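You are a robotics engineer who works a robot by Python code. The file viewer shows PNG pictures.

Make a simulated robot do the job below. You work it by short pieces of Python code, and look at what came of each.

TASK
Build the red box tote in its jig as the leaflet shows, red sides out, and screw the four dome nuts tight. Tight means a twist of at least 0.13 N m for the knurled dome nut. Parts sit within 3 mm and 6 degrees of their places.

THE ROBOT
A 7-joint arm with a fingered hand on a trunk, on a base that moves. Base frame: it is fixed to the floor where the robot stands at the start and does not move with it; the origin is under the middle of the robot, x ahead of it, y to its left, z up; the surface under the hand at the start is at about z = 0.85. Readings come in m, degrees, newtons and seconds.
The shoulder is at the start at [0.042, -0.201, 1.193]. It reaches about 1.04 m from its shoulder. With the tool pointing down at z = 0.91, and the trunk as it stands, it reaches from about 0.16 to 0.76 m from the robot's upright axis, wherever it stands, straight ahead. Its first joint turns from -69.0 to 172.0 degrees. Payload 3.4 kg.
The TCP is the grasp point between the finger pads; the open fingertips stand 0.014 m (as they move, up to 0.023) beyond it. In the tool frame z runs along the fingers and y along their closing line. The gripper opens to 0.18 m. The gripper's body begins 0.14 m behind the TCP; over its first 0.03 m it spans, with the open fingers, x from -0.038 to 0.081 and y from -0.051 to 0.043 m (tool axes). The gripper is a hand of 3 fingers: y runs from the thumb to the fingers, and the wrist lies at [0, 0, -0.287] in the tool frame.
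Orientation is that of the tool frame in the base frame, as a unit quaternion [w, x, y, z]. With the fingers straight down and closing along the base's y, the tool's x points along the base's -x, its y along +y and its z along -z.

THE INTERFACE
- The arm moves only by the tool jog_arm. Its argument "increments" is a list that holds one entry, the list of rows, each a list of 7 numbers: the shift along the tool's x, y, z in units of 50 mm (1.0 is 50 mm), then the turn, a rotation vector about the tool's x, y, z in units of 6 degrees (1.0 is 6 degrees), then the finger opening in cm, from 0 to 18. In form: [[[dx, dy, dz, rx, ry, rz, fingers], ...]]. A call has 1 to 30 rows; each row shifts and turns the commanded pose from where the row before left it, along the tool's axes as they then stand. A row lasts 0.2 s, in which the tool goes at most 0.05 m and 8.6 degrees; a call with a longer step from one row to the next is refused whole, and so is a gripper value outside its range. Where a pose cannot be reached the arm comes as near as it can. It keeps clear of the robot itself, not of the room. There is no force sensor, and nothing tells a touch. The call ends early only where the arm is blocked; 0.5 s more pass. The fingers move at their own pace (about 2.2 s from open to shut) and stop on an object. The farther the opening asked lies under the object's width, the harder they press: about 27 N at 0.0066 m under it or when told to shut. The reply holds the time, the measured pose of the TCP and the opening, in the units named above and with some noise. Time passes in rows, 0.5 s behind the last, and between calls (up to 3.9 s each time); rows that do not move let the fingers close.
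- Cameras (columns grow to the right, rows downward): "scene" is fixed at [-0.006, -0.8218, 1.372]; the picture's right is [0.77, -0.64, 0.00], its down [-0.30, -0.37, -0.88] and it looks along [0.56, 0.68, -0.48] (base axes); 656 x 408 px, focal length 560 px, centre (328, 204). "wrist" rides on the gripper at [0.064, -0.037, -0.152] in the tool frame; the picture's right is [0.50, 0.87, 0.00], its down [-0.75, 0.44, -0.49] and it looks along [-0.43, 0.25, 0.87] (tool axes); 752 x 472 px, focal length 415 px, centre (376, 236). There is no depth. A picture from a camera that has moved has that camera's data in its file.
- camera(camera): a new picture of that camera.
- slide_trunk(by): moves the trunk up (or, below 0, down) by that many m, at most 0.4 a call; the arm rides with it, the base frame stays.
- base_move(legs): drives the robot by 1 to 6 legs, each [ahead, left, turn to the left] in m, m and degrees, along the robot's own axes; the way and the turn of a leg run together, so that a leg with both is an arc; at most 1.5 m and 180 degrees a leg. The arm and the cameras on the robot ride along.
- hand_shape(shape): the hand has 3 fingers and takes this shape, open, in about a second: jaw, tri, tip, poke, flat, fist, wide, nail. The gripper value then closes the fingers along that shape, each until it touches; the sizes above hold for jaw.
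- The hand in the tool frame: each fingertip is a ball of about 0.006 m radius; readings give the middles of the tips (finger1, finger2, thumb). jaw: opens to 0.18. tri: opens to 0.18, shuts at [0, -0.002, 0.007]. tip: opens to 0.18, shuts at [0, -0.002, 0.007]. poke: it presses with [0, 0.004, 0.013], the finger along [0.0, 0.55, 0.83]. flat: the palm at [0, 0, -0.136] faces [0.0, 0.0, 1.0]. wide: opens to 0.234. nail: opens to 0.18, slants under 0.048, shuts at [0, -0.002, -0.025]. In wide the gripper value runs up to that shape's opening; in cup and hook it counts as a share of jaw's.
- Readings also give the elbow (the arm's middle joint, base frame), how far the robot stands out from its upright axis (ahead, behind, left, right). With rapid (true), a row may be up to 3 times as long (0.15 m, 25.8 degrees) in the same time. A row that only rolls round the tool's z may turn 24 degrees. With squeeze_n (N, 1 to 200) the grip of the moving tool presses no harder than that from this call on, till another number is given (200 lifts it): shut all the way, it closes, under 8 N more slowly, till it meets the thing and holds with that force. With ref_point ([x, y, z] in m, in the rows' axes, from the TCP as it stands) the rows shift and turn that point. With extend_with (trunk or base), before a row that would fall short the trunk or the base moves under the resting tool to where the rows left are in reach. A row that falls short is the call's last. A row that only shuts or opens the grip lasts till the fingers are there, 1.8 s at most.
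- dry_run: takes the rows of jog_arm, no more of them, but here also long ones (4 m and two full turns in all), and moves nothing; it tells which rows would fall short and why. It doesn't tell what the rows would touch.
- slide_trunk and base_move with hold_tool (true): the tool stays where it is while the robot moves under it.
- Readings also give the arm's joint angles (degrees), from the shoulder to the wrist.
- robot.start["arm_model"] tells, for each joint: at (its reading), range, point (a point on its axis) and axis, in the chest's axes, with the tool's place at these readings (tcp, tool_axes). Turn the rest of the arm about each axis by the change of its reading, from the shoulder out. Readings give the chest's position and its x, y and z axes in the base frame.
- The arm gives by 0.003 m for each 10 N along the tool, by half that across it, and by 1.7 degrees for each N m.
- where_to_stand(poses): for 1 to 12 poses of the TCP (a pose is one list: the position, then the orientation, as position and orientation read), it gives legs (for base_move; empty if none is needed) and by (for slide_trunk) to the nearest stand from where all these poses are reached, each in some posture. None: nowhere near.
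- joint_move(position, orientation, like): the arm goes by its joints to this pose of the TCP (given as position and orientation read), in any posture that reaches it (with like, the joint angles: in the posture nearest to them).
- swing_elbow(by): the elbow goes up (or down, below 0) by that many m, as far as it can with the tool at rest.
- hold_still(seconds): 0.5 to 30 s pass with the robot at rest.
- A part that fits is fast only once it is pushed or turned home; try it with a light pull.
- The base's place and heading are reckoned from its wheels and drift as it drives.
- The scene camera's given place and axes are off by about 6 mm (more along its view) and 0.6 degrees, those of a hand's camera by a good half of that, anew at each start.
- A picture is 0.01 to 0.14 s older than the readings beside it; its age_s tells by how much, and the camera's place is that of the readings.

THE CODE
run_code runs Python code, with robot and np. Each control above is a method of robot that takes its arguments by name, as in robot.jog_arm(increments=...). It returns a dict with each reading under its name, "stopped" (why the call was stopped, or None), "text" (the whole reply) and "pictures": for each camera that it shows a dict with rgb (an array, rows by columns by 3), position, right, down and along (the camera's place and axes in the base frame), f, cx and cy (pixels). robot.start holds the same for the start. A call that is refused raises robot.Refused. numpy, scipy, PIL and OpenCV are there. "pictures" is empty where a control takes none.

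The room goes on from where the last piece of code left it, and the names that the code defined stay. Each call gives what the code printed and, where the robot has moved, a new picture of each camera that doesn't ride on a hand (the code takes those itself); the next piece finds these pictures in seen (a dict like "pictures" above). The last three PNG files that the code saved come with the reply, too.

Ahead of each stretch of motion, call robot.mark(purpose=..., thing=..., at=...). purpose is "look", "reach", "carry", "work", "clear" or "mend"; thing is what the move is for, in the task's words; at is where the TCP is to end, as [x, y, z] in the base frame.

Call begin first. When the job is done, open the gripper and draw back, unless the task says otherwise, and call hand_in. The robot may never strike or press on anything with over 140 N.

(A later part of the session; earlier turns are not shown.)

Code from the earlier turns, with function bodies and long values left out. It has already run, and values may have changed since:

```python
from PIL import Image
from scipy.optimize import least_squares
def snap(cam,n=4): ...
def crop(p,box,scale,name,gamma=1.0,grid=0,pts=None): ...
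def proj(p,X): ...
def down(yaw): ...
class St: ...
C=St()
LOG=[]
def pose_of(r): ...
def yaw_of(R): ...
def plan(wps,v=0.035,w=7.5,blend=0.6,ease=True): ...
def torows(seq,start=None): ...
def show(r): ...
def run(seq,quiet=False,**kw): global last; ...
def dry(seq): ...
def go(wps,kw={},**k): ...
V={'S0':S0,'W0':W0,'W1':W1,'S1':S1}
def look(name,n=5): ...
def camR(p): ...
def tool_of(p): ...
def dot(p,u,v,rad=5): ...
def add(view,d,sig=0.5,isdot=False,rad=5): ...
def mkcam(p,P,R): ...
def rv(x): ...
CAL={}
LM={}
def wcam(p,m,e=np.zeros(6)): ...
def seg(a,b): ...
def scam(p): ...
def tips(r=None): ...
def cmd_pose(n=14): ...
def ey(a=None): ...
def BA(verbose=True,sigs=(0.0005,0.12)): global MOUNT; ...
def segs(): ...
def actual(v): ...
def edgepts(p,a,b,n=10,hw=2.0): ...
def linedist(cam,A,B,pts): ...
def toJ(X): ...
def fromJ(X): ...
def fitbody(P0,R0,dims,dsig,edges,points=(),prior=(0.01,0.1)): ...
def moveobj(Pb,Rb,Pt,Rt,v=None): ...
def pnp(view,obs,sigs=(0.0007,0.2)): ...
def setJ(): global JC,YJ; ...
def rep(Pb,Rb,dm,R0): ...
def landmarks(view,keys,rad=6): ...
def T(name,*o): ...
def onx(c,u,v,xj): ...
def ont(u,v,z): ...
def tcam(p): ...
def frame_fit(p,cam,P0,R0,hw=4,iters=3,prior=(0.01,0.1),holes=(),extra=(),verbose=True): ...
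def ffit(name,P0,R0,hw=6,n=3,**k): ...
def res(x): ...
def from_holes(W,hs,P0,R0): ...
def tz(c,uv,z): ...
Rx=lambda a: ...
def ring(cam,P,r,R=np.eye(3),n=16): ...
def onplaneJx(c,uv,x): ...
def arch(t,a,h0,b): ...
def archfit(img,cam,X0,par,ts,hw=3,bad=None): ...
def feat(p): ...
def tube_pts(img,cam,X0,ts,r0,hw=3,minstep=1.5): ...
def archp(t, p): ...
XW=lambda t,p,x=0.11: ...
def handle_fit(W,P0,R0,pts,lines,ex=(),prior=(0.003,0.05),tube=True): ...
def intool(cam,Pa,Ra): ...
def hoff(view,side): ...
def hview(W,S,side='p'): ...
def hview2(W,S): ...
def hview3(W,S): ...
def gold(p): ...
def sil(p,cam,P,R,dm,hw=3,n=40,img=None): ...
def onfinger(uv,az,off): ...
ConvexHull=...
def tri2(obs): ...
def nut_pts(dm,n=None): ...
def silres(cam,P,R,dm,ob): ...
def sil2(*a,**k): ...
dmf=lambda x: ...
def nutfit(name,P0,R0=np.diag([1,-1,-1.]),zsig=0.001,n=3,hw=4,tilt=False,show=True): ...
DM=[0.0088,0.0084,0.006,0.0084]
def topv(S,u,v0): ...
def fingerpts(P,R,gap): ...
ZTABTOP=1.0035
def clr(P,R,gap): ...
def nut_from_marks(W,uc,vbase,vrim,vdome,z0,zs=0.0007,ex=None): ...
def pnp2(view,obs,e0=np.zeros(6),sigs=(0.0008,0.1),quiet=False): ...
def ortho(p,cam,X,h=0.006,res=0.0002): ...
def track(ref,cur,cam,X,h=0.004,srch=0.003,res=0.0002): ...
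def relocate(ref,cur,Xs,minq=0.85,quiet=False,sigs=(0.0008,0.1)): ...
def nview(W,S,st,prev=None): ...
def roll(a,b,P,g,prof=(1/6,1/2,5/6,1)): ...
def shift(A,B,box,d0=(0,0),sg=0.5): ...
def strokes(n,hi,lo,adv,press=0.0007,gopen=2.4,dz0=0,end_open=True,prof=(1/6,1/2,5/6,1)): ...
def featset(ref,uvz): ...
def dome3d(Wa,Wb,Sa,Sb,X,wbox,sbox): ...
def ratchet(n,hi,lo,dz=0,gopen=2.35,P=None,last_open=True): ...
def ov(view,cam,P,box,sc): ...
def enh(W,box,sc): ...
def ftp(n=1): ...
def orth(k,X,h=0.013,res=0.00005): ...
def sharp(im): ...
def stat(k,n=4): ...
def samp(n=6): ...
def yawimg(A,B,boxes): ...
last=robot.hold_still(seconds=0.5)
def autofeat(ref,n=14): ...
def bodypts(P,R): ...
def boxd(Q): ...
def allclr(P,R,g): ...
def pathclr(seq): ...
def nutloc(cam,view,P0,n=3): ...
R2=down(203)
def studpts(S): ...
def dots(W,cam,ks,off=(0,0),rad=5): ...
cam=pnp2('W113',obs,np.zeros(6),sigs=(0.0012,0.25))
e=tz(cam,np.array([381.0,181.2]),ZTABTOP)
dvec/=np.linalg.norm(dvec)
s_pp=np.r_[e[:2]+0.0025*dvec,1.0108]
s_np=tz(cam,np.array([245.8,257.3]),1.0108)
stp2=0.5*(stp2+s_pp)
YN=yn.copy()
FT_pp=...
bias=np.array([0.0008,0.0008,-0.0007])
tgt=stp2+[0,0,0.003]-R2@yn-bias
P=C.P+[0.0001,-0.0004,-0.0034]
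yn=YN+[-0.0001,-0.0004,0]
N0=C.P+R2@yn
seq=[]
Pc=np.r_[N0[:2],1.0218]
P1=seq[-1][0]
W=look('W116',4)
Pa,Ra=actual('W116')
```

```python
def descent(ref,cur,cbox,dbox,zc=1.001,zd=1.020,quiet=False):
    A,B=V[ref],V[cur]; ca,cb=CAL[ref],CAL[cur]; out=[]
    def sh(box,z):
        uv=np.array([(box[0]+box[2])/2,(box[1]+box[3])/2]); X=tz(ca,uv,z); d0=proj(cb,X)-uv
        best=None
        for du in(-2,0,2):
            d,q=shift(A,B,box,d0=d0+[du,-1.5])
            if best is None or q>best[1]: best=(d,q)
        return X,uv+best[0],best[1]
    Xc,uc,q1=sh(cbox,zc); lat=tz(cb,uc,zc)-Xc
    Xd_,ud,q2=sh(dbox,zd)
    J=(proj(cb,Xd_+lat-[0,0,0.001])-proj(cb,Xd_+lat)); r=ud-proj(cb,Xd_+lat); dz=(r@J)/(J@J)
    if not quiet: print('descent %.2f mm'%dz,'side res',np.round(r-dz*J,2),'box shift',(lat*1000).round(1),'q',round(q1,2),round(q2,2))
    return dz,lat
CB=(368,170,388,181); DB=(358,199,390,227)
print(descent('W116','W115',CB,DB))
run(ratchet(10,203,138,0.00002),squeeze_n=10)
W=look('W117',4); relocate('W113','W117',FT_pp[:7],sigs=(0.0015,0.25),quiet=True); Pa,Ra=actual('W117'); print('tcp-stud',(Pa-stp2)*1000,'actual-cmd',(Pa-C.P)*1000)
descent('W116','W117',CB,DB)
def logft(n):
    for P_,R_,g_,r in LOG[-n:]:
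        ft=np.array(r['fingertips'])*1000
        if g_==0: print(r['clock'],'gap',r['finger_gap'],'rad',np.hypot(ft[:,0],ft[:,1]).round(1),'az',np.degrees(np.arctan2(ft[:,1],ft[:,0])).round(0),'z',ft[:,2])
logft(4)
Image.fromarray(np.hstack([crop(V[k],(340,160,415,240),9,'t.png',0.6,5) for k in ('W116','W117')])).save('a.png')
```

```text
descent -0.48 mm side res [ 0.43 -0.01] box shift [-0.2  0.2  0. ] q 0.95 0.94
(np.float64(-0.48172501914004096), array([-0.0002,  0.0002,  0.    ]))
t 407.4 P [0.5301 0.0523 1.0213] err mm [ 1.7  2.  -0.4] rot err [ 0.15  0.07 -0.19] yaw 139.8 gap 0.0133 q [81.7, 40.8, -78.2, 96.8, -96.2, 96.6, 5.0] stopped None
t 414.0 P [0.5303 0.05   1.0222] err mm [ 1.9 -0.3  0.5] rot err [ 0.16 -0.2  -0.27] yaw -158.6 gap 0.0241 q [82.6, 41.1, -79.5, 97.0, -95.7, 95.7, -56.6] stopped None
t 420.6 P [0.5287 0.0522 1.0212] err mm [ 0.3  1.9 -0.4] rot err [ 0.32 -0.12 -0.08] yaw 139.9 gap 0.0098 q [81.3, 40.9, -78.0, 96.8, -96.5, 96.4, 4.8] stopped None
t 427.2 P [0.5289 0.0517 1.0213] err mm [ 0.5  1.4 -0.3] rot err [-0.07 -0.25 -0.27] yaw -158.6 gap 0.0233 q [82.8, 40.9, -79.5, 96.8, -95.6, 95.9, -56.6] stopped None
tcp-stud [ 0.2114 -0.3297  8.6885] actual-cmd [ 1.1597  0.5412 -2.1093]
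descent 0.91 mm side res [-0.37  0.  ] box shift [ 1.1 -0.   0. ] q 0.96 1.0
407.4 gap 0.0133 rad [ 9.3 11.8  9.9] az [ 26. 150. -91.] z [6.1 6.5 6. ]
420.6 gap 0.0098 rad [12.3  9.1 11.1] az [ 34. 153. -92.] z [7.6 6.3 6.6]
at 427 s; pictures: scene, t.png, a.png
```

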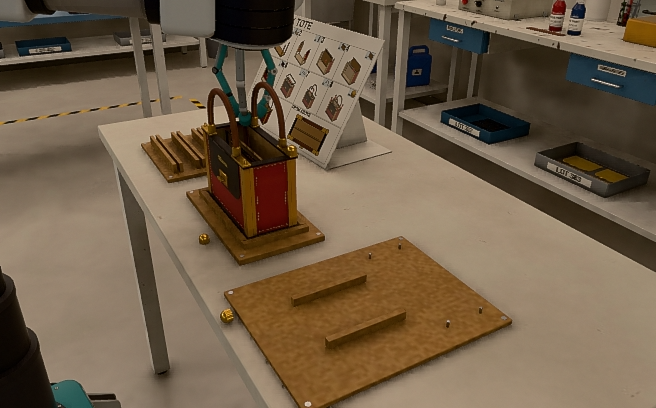

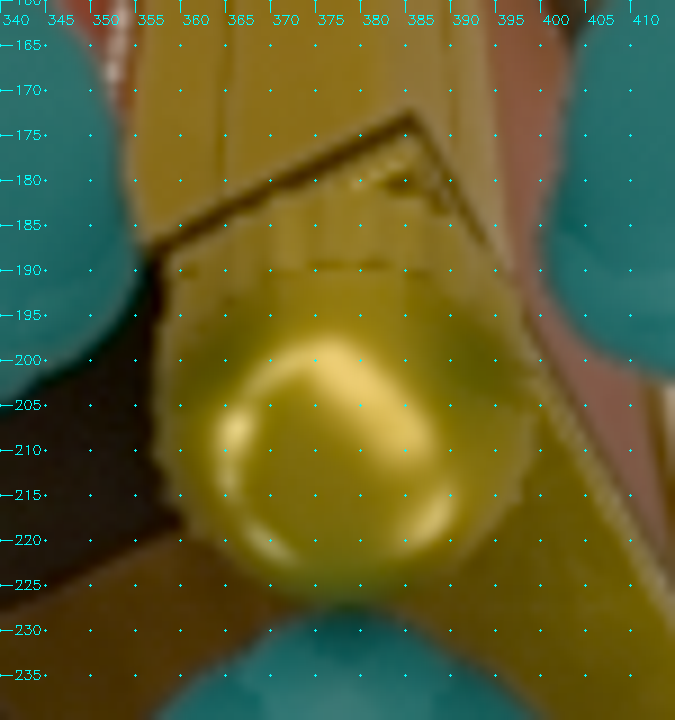

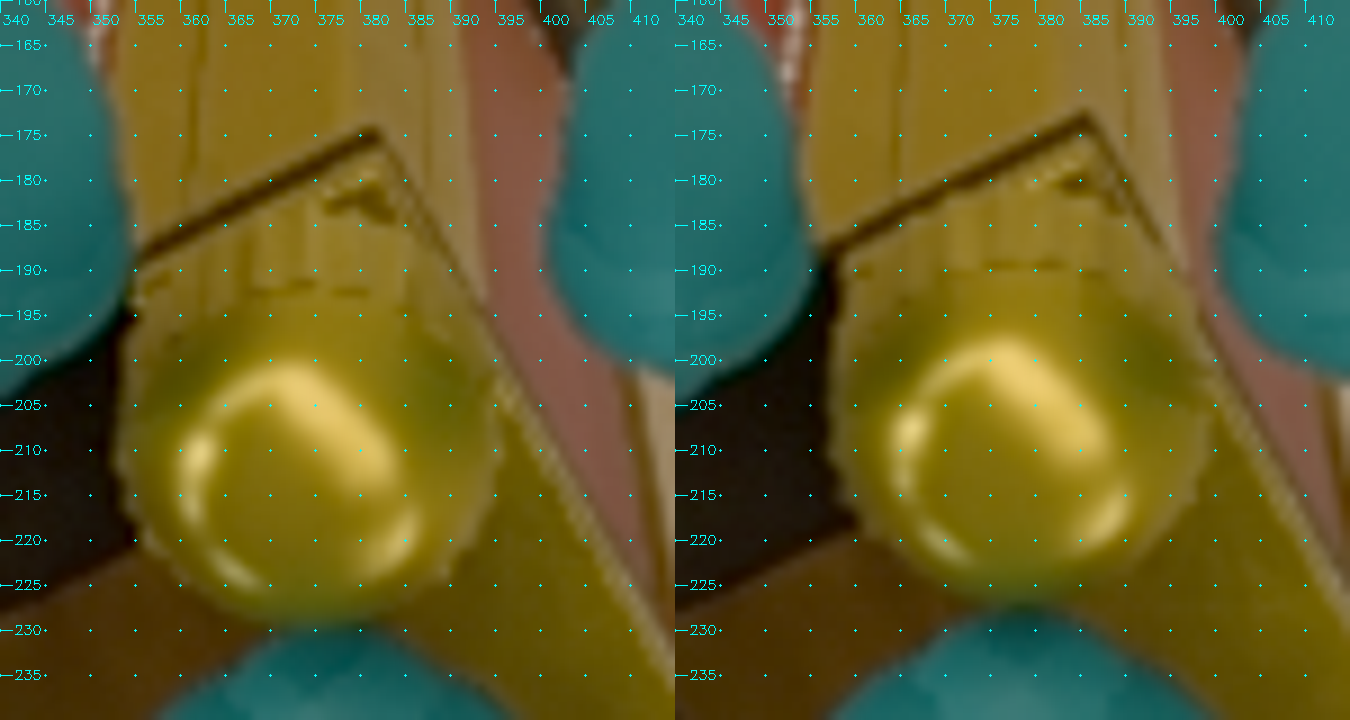

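```python
def batch(n,hi,lo,name,ref,refcal,FT,st,dP=(0,0,0),dz=0.00002,sq=10):
    global W
    P=C.P+np.array(dP)
    seq=ratchet(n,hi,lo,dz,P=P)
    if np.linalg.norm(dP)>0.0006: run([(P,C.R,C.g)]+seq[:29],squeeze_n=sq); seq=seq[29:]
    run(seq,squeeze_n=sq)
    W=look(name,4); relocate(refcal,name,FT,sigs=(0.0015,0.25),quiet=True); Pa,Ra=actual(name); print('tcp-stud',(Pa-st)*1000,'actual-cmd',(Pa-C.P)*1000)
    r=descent(ref,name,CB,DB); logft(int(np.ceil(n*12/30))+(1 if np.linalg.norm(dP)>0.0006 else 0))
    Image.fromarray(np.hstack([crop(V[k],(340,160,415,240),9,'t.png',0.6,5) for k in (ref,name)])).save('a.png')
    return r
batch(5,203,138,'W118','W116','W113',FT_pp[:7],stp2,dP=(0.0003,0,-0.002));
```

```text
t 433.9 P [0.5339 0.0489 1.0216] err mm [ 5.2 -1.4  2.1] rot err [ 0.04 -0.25 -0.45] yaw 146.6 gap 0.0089 q [81.6, 40.8, -78.0, 96.6, -96.6, 96.7, -2.2] stopped None
t 440.6 P [0.5307 0.0512 1.0192] err mm [ 2.   0.9 -0.3] rot err [ 0.26 -0.2  -0.23] yaw -166.3 gap 0.0232 q [81.8, 40.9, -79.1, 96.8, -96.3, 95.8, -49.0] stopped None
t 441.4 P [0.5303 0.051  1.019 ] err mm [ 1.6  0.7 -0.5] rot err [ 0.25 -0.07 -0.14] yaw -158.4 gap 0.0234 q [81.8, 41.0, -79.2, 96.7, -96.1, 95.6, -56.9] stopped None
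tcp-stud [ 0.2664 -0.1771  5.8672] actual-cmd [ 0.9148  0.6937 -2.8306]
descent 2.05 mm side res [0.17 0.  ] box shift [1.1 0.4 0. ] q 0.95 0.96
433.9 gap 0.0089 rad [3.9 6.2 4.2] az [174. 104. -86.] z [3.1 2.6 4.1]
at 441 s; pictures: scene, t.png, a.png
```

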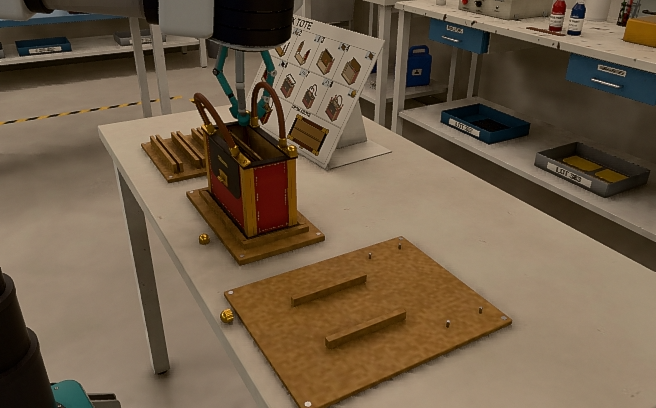

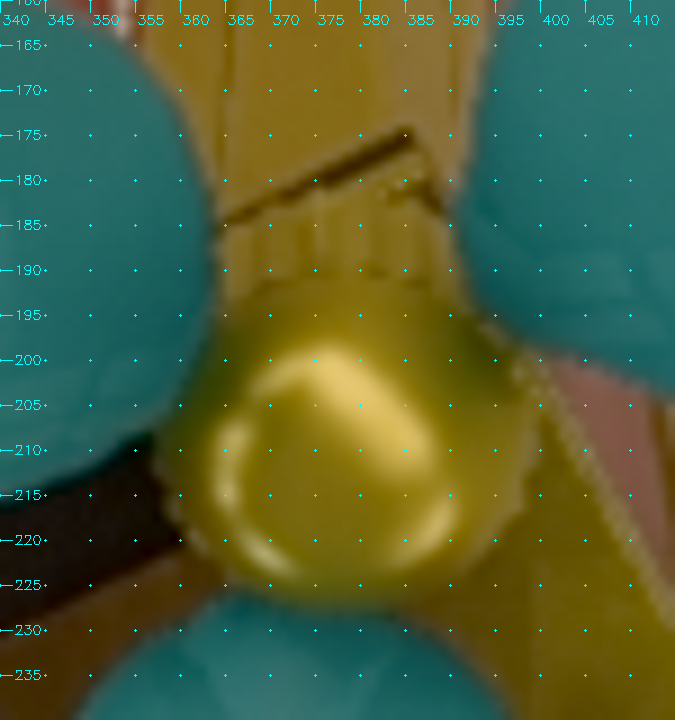

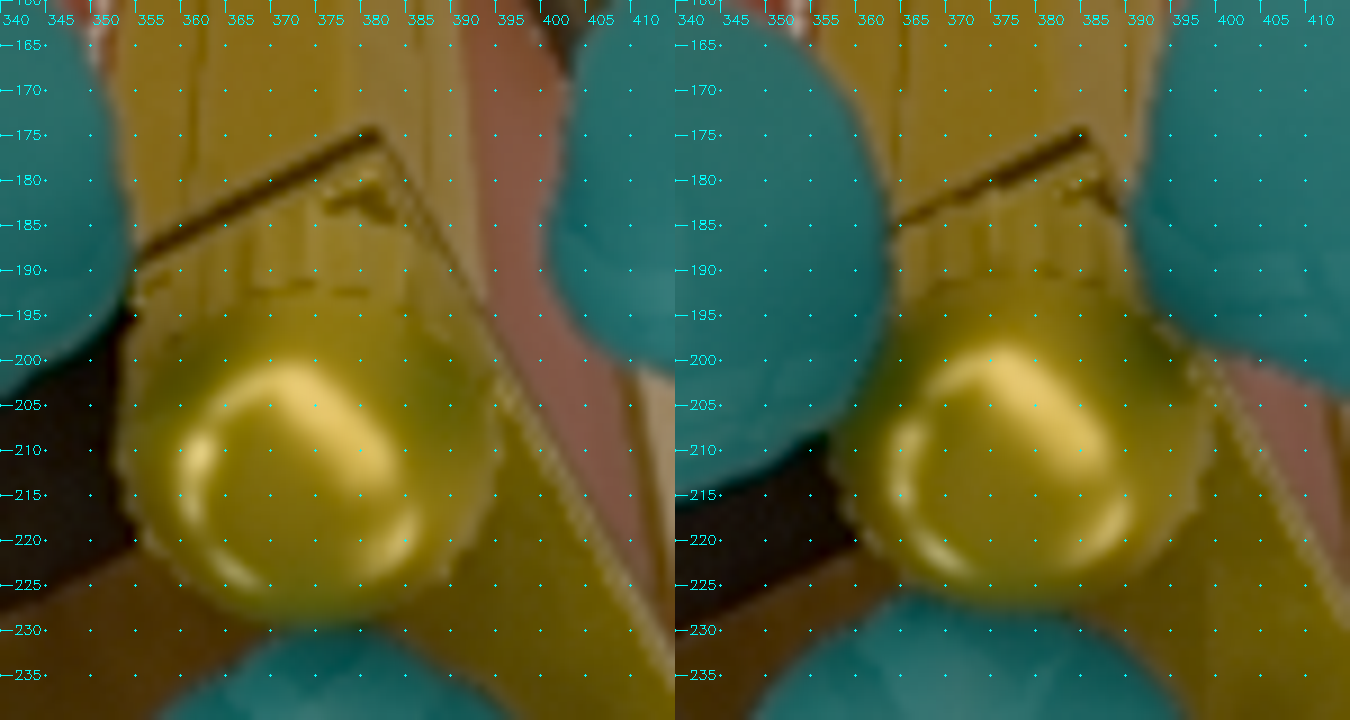

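```python
S=V['S118']=snap('scene',6); W=look('W119',4)
print(ftp()); print({k:v for k,v in last.items() if k not in('pictures','text')})
a=crop(V['S113'],(180,80,310,260),5.5,'t.png',0.7,10); b=crop(S,(180,80,310,260),5.5,'t.png',0.7,10)
Image.fromarray(np.hstack([a,b])).save('a.png')
crop(W,(0,0,752,472),1.8,'b.png',0.7,40)
crop(S,(188,86,260,176),11,'c.png',0.6,5);
```

```text
('rad', array([14.8, 15.5, 12.8]), 'az', array([ 21., 158., -90.]), 'z', array([6. , 6. , 4.7]))
{'stopped': None, 'clock': 441.4, 'position': [0.5303, 0.051, 1.019], 'orientation': [-0.002, 0.982, 0.187, 0.001], 'finger_gap': 0.0234, 'shape': 'jaw', 'fingertips': [[0.0138, 0.0054, 0.006], [-0.0143, 0.0059, 0.006], [0.0, -0.0128, 0.0047]], 'joint angles': [81.8, 41.0, -79.2, 96.7, -96.1, 95.6, -56.9], 'elbow': [0.3507, -0.2524, 1.2759], "joints allow a turn about the tool's z of": [230.0, -110.0], 'trunk travel left (down, up)': [-0.421, 0.122], 'robot x, y, heading': [0.0181, 0.1757, -0.1], 'stands out': [0.615, 0.271, 0.264, 0.512], 'chest position': [0.0258, 0.1726, 1.3152], 'chest axes': [[0.9999, -0.0028, -0.0119], [0.0028, 1.0, 0.0037], [0.0118, -0.0037, 0.9999]]}
at 441 s; pictures: a.png, b.png, c.png
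```

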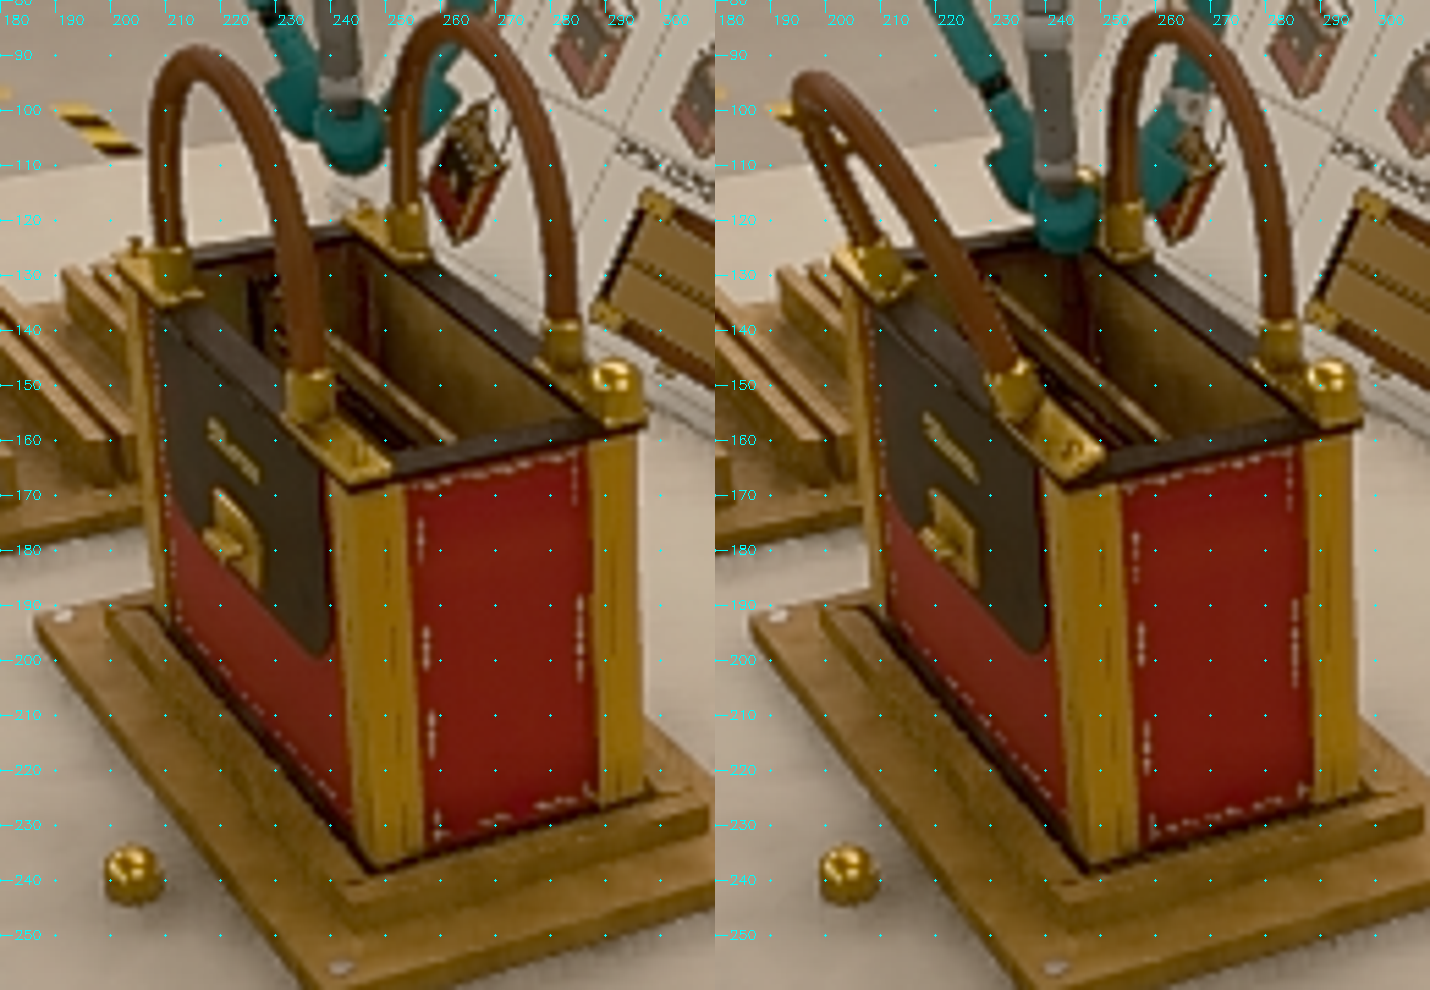

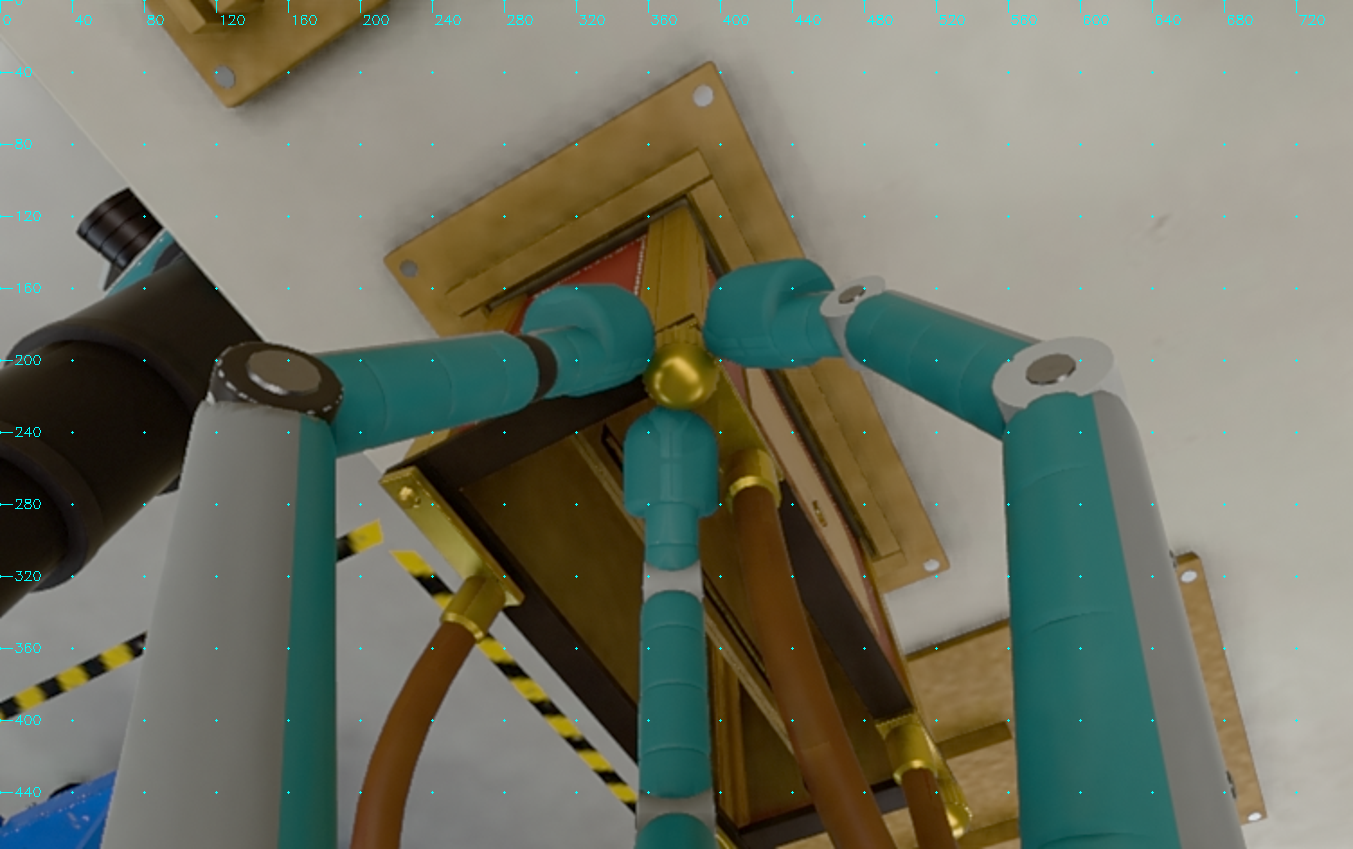

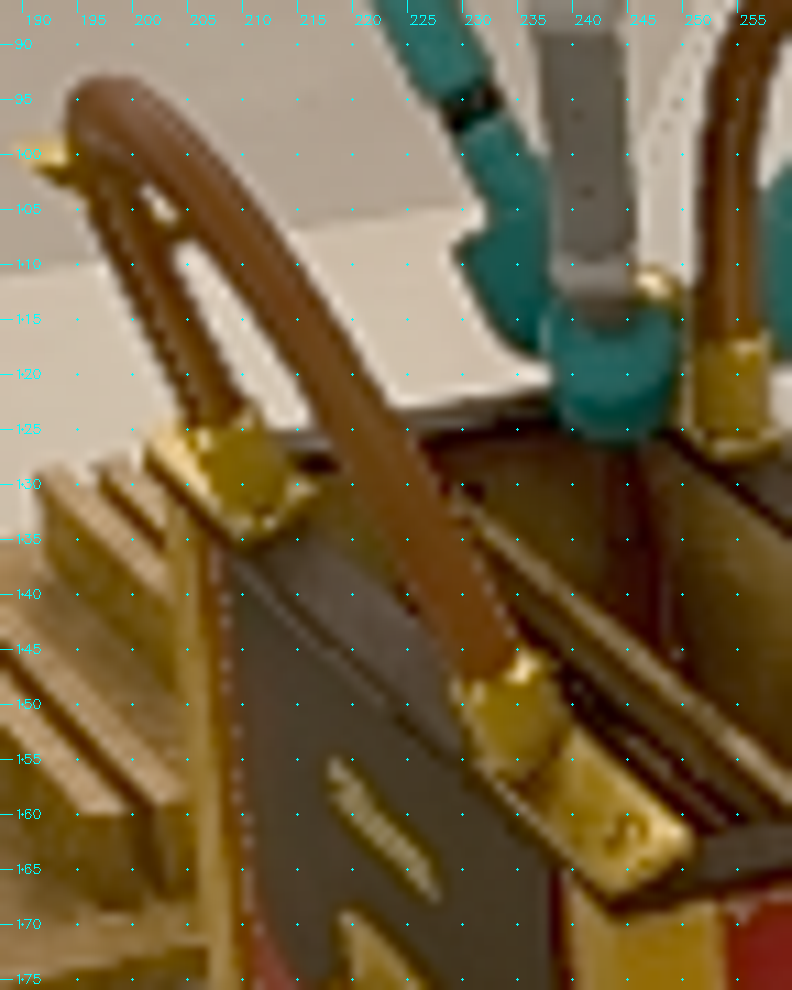

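```python
P=C.P+[0.0006,0.0003,-0.0017]
seq=[(C.P.copy(),down(199),3.1),(C.P.copy(),down(190),3.1),(C.P+(P-C.P)*0.6,down(183),3.0),(P,down(180),2.9)]
print([round(clr(*s)) for s in seq])
run(seq); print(ftp())
W=look('W120',4); relocate('W113','W120',FT_pp[:4]+FT_pp[5:7],sigs=(0.0015,0.25),minq=0.8); Pa,Ra=actual('W120'); print('tcp-stud',(Pa-stp2)*1000,'actual-cmd',(Pa-C.P)*1000)
def nutoff(view,st,zb=1.004):
    W=V[view]; Pa,Ra=actual(view); z0=Pa[2]-zb
    yn,_=nutfit0(W,[0,0,z0]); print('nut from the axis (world mm)',(Ra@yn*1000).round(1)); return Ra@yn
def nutfit0(W,P0,zsig=0.0002,hw=5):
    tc=tcam(W); P=np.array(P0,float); R0=np.diag([1,-1,-1.])
    for it in range(4):
        ob=sil2(W,tc,P,R0,DM,hw=hw if it==0 else 2,n=36)
        s_=least_squares(lambda y: np.r_[silres(tc,y,R0,DM,ob)/0.5,(y[2]-P0[2])/zsig],P,x_scale=0.001,loss='soft_l1',max_nfev=10); P=s_.x
    U=proj(tc,P+nut_pts(DM)@R0.T); crop(W,(340,160,415,240),9,'a.png',0.6,5,np.vstack([U[ConvexHull(U).vertices][::3],U[72:144:4]]))
    return P,np.median(np.abs(s_.fun))
off=nutoff('W120',stp2)
```

```text
[14, 18, 21, 22]
t 442.8 P [0.53   0.0518 1.0175] err mm [ 0.7  1.2 -0.3] rot err [ 0.11 -0.23  0.  ] yaw -180.0 gap 0.0291 q [81.3, 40.8, -78.4, 96.7, -96.8, 96.2, -35.2] stopped None
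('rad', array([20.9, 20.3, 21.3]), 'az', array([ 31., 152., -90.]), 'z', array([6.2, 7.2, 6.1]))
match [0.0, 0.0, 0.98, 0.94, 0.98, 0.95]
W120 e [-1.1372 -0.7887 -1.415 ] [-0.0259  0.0432  0.1457] res [ 0.6 -0.5  0.2 -0.1 -3.6  0.6  0.3 -0. ]
tcp-stud [1.0938 0.1255 5.6871] actual-cmd [ 1.1422  0.6963 -1.3107]
nut from the axis (world mm) [  0.    1.  -12.5]
at 443 s; pictures: scene, a.png
```

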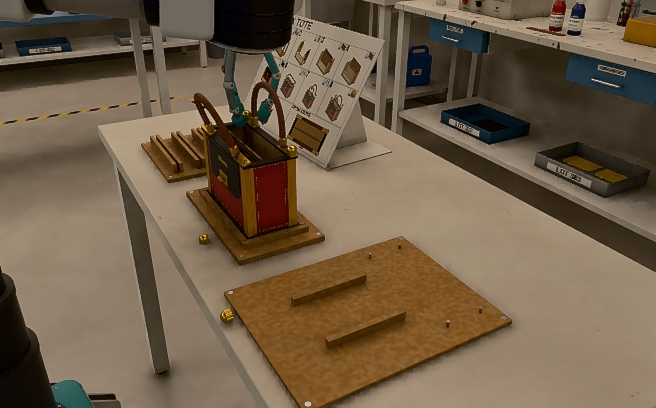

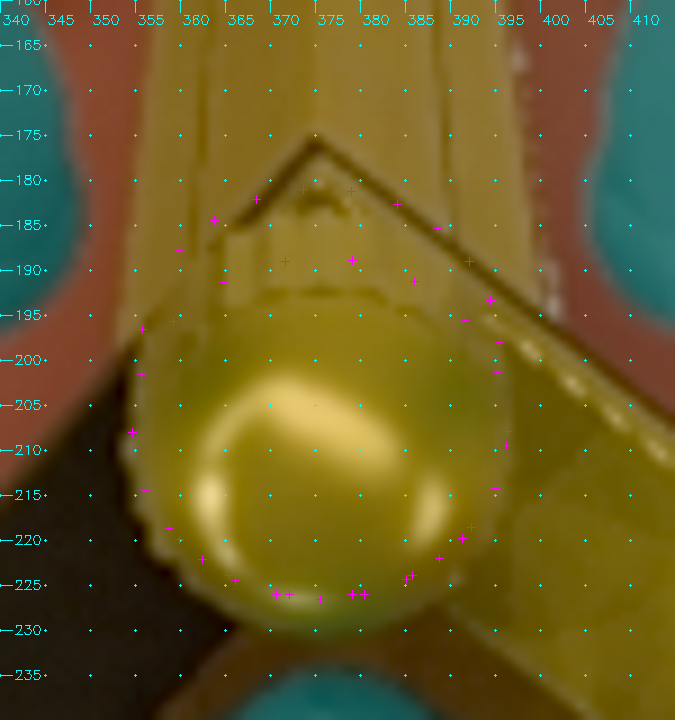

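```python
def tighten(P,a0,steps,tag,refcal,FT):
    run([(P,down(a0),2.3),(P,down(a0),0)],squeeze_n=14); print(ftp())
    ft=np.array(last['fingertips'])*1000; lags=[]
    a=a0
    for i,da in enumerate(steps):
        run([(P,down(a-da/2),0),(P,down(a-da),0)],squeeze_n=200,quiet=True); a-=da
        Wk=look(tag+str(i),3); ft=np.array(last['fingertips'])*1000
        A=np.c_[2*ft[:,:2],np.ones(3)]; s=np.linalg.solve(A,(ft[:,:2]**2).sum(1)); Rc=np.sqrt(s[2]+s[0]**2+s[1]**2)
        lag=(yaw_of(pose_of(last)[1])-a+180)%360-180; lag2=(yaw_of(tool_of(Wk)[1])-a+180)%360-180
        print('psi',a,'lag',round(lag,2),round(lag2,2),'err',((np.array(last['position'])-P)*1000).round(1),'R',round(Rc,1),'centre',s[:2].round(1),ftp(),last['joint angles'][6]); lags.append(lag)
        az=np.degrees(np.arctan2(ft[:,1],ft[:,0]))
        if Rc<8.3 or az[1]%360<115 or az[0]<-5: print('stop: fingers wound up'); break
    return a,i
P=C.P+[-0.0004,0.0008,-0.0005]
a,i=tighten(P,180,(8,8,8),'V',None,None)
Image.fromarray(np.hstack([crop(V['V%d'%j],(345,170,415,240),7,'t.png',0.6,10) for j in range(i+1)])).save('a.png')
```

```text
t 444.6 P [0.5301 0.0522 1.0179] err mm [1.2 0.8 0.6] rot err [ 0.11 -0.23  0.  ] yaw -180.0 gap 0.0171 q [81.2, 40.7, -78.5, 96.8, -96.8, 96.1, -35.1] stopped None
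('rad', array([12.8, 13.4, 12.1]), 'az', array([ 29., 152., -90.]), 'z', array([7.9, 6.6, 6.2]))
psi 172 lag 0.2 0.34 err [2.8 6.5 0.4] R 74.1 centre [-40.5  56.9] ('rad', array([4.3, 8.6, 5.1]), 'az', array([ -46., -118.,  -89.]), 'z', array([2.5, 1.2, 2.8])) -27.3
stop: fingers wound up
at 446 s; pictures: scene, t.png, a.png
```

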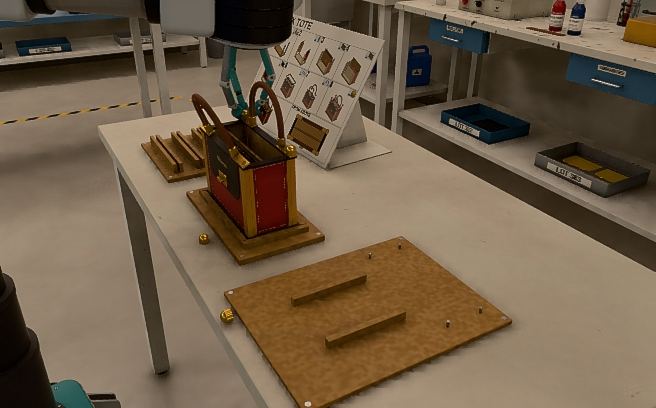

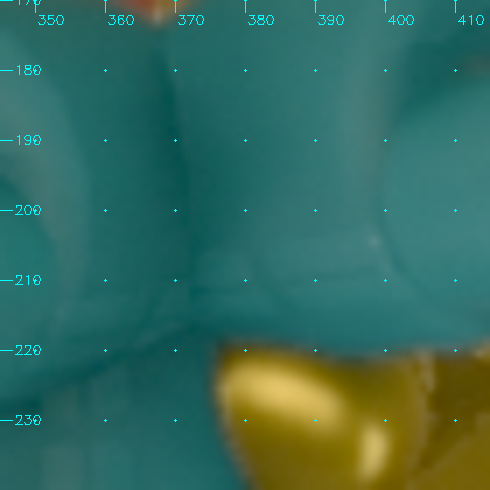

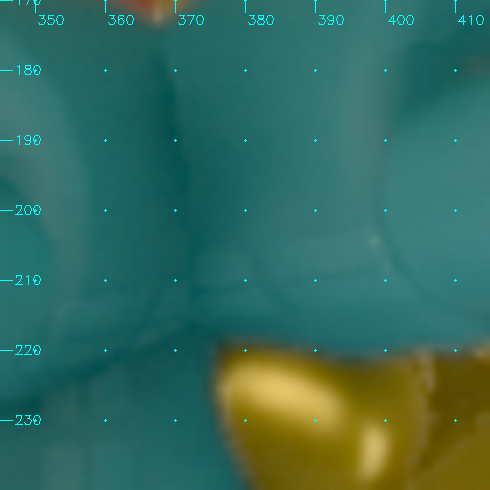

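```python
S=V['S121']=snap('scene',5); W=look('W121',3)
a=crop(V['S118'],(180,80,310,260),5.5,'t.png',0.7,10); b=crop(S,(180,80,310,260),5.5,'t.png',0.7,10)
Image.fromarray(np.hstack([a,b])).save('a.png')
crop(W,(0,0,752,472),1.8,'b.png',0.7,40)
for nm,bx in dict(post_pn_low=(284,205,302,230),nut1=(286,143,298,158),nn_low=(240,222,260,240),clasp=(216,168,230,188),hb=(256,80,276,96),np_low=(203,170,214,194)).items():
    print(nm,shift(V['S118'],S,bx))
print(last['position'],tool_of(W)[0],C.P)
```

```text
post_pn_low (array([-0.0871, -0.0141]), np.float64(0.9834611885950881))
nut1 (array([-0.85  , -0.1189]), np.float64(0.978837692531936))
nn_low (array([-0.0032,  0.1296]), np.float64(0.9729784237192888))
clasp (array([-0.6351,  0.3603]), np.float64(0.9034861522482591))
hb (array([-1.6585, -0.4072]), np.float64(0.8697326648832682))
np_low (array([-0.6573,  0.017 ]), np.float64(0.9812664755637619))
[0.5317, 0.0579, 1.0177] [0.5318 0.0573 1.0171] [0.5289 0.0514 1.0173]
at 446 s; pictures: t.png, a.png, b.png
```

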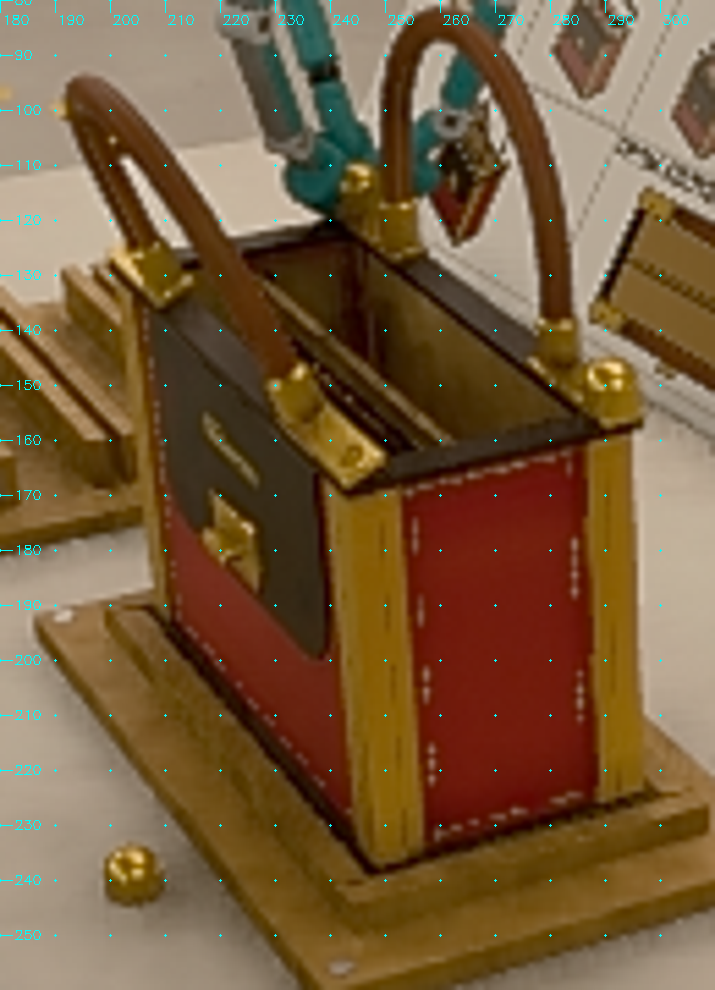

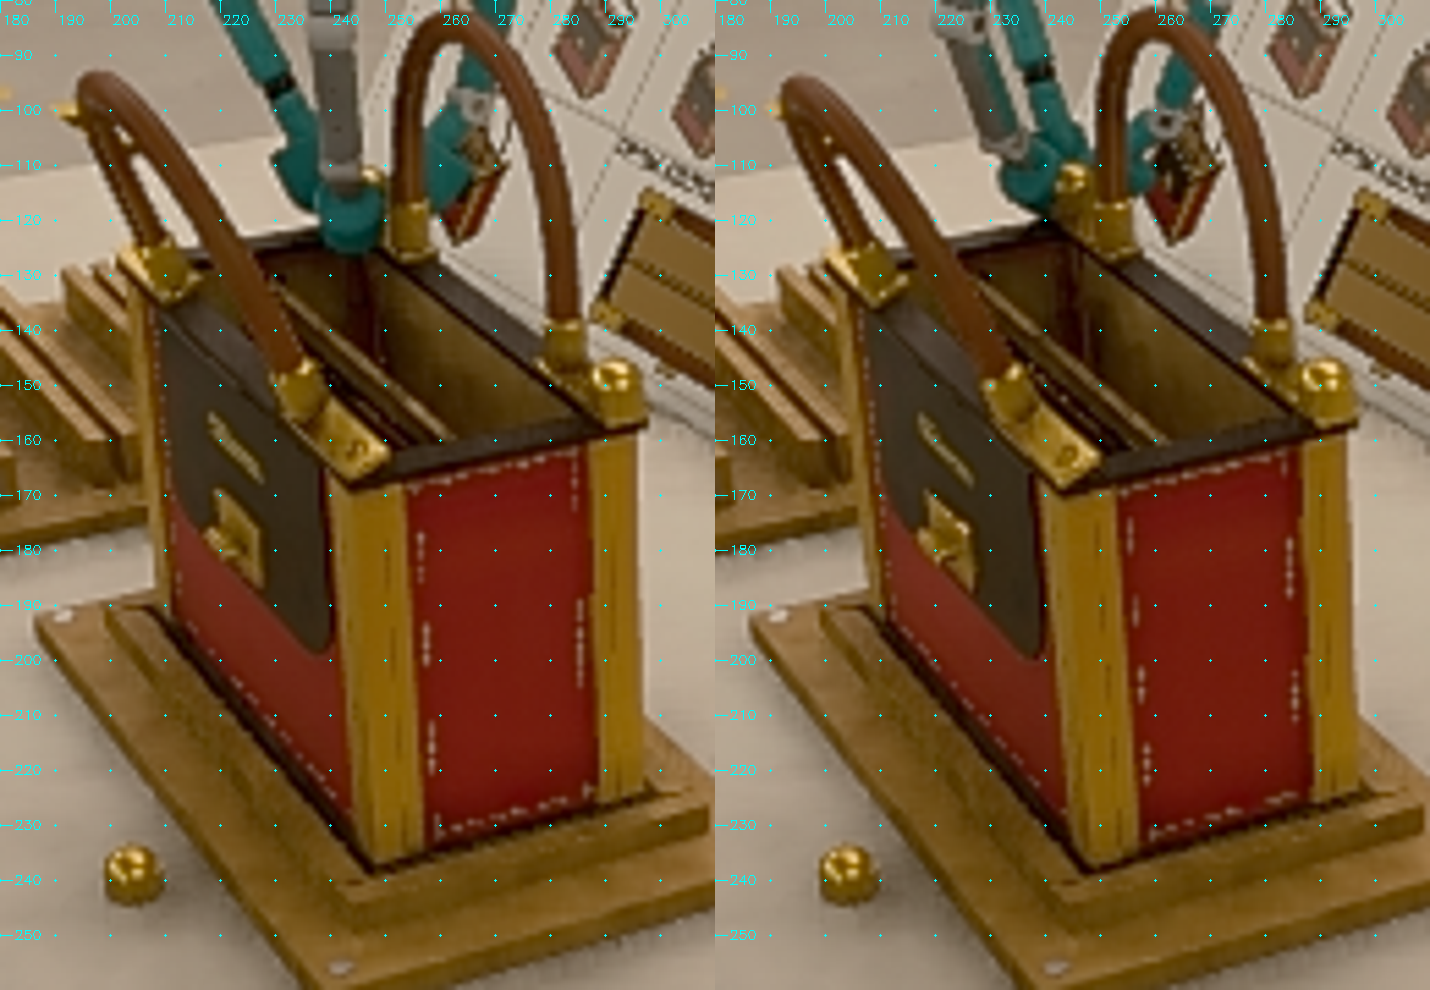

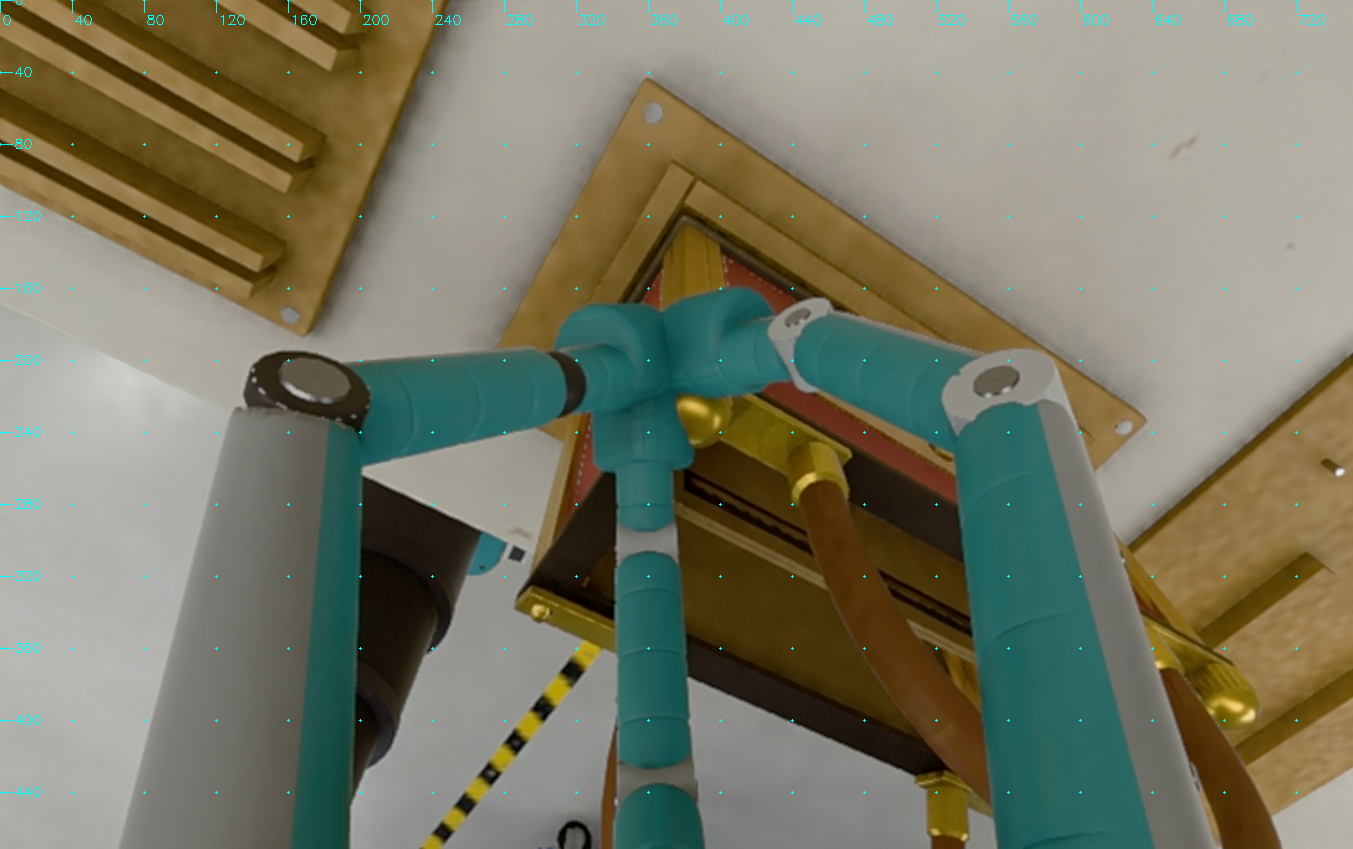

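```python
robot.mark(purpose='mend',thing='dome nut',at=[float(x) for x in C.P])
P=C.P.copy()
run([(P+[0,0.0003,0],down(172),1.2),(P+[0,0.0006,0],down(172.5),2.2),(P+[0,0.0003,0],down(174),3.3),(P,down(178),3.3),(P,down(180),3.0)],squeeze_n=10); print(ftp())
W=look('W122',4); S=V['S122']=snap('scene',4)
relocate('W120','W122',FT_pp[:4]+FT_pp[5:7],sigs=(0.0015,0.25),minq=0.8); Pa,Ra=actual('W122'); print('tcp-stud',(Pa-stp2)*1000,'actual-cmd',(Pa-C.P)*1000)
Image.fromarray(np.hstack([crop(V[k],(340,160,415,240),9,'t.png',0.6,5) for k in ('W120','W122')])).save('a.png')
a=crop(V['S118'],(180,80,310,260),5.5,'t.png',0.7,10); b=crop(S,(180,80,310,260),5.5,'t.png',0.7,10)
Image.fromarray(np.hstack([a,b])).save('b.png')
```

```text
t 447.1 P [0.5298 0.0527 1.0168] err mm [ 0.9  1.3 -0.5] rot err [ 0.23 -0.11  0.  ] yaw -180.0 gap 0.0294 q [82.7, 40.8, -80.1, 96.7, -95.6, 95.3, -35.1] stopped None
('rad', array([21.3, 21.4, 20.4]), 'az', array([ 28., 148., -92.]), 'z', array([6.8, 8. , 6.9]))
match [0.92, 0.96, 0.99, 0.99, 0.99, 0.97]
W122 e [-0.7802  0.5638  1.1718] [-0.3232  0.0011  0.2482] res [11.4  1.   0.4  0.1 -0.3 -0.3 -0.4 -5.3 -0.2  0.9 -0.4 -0.2]
tcp-stud [0.3448 2.2636 6.4249] actual-cmd [ 0.7932  2.0344 -0.0729]
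at 447 s; pictures: scene, a.png, t.png, b.png
```

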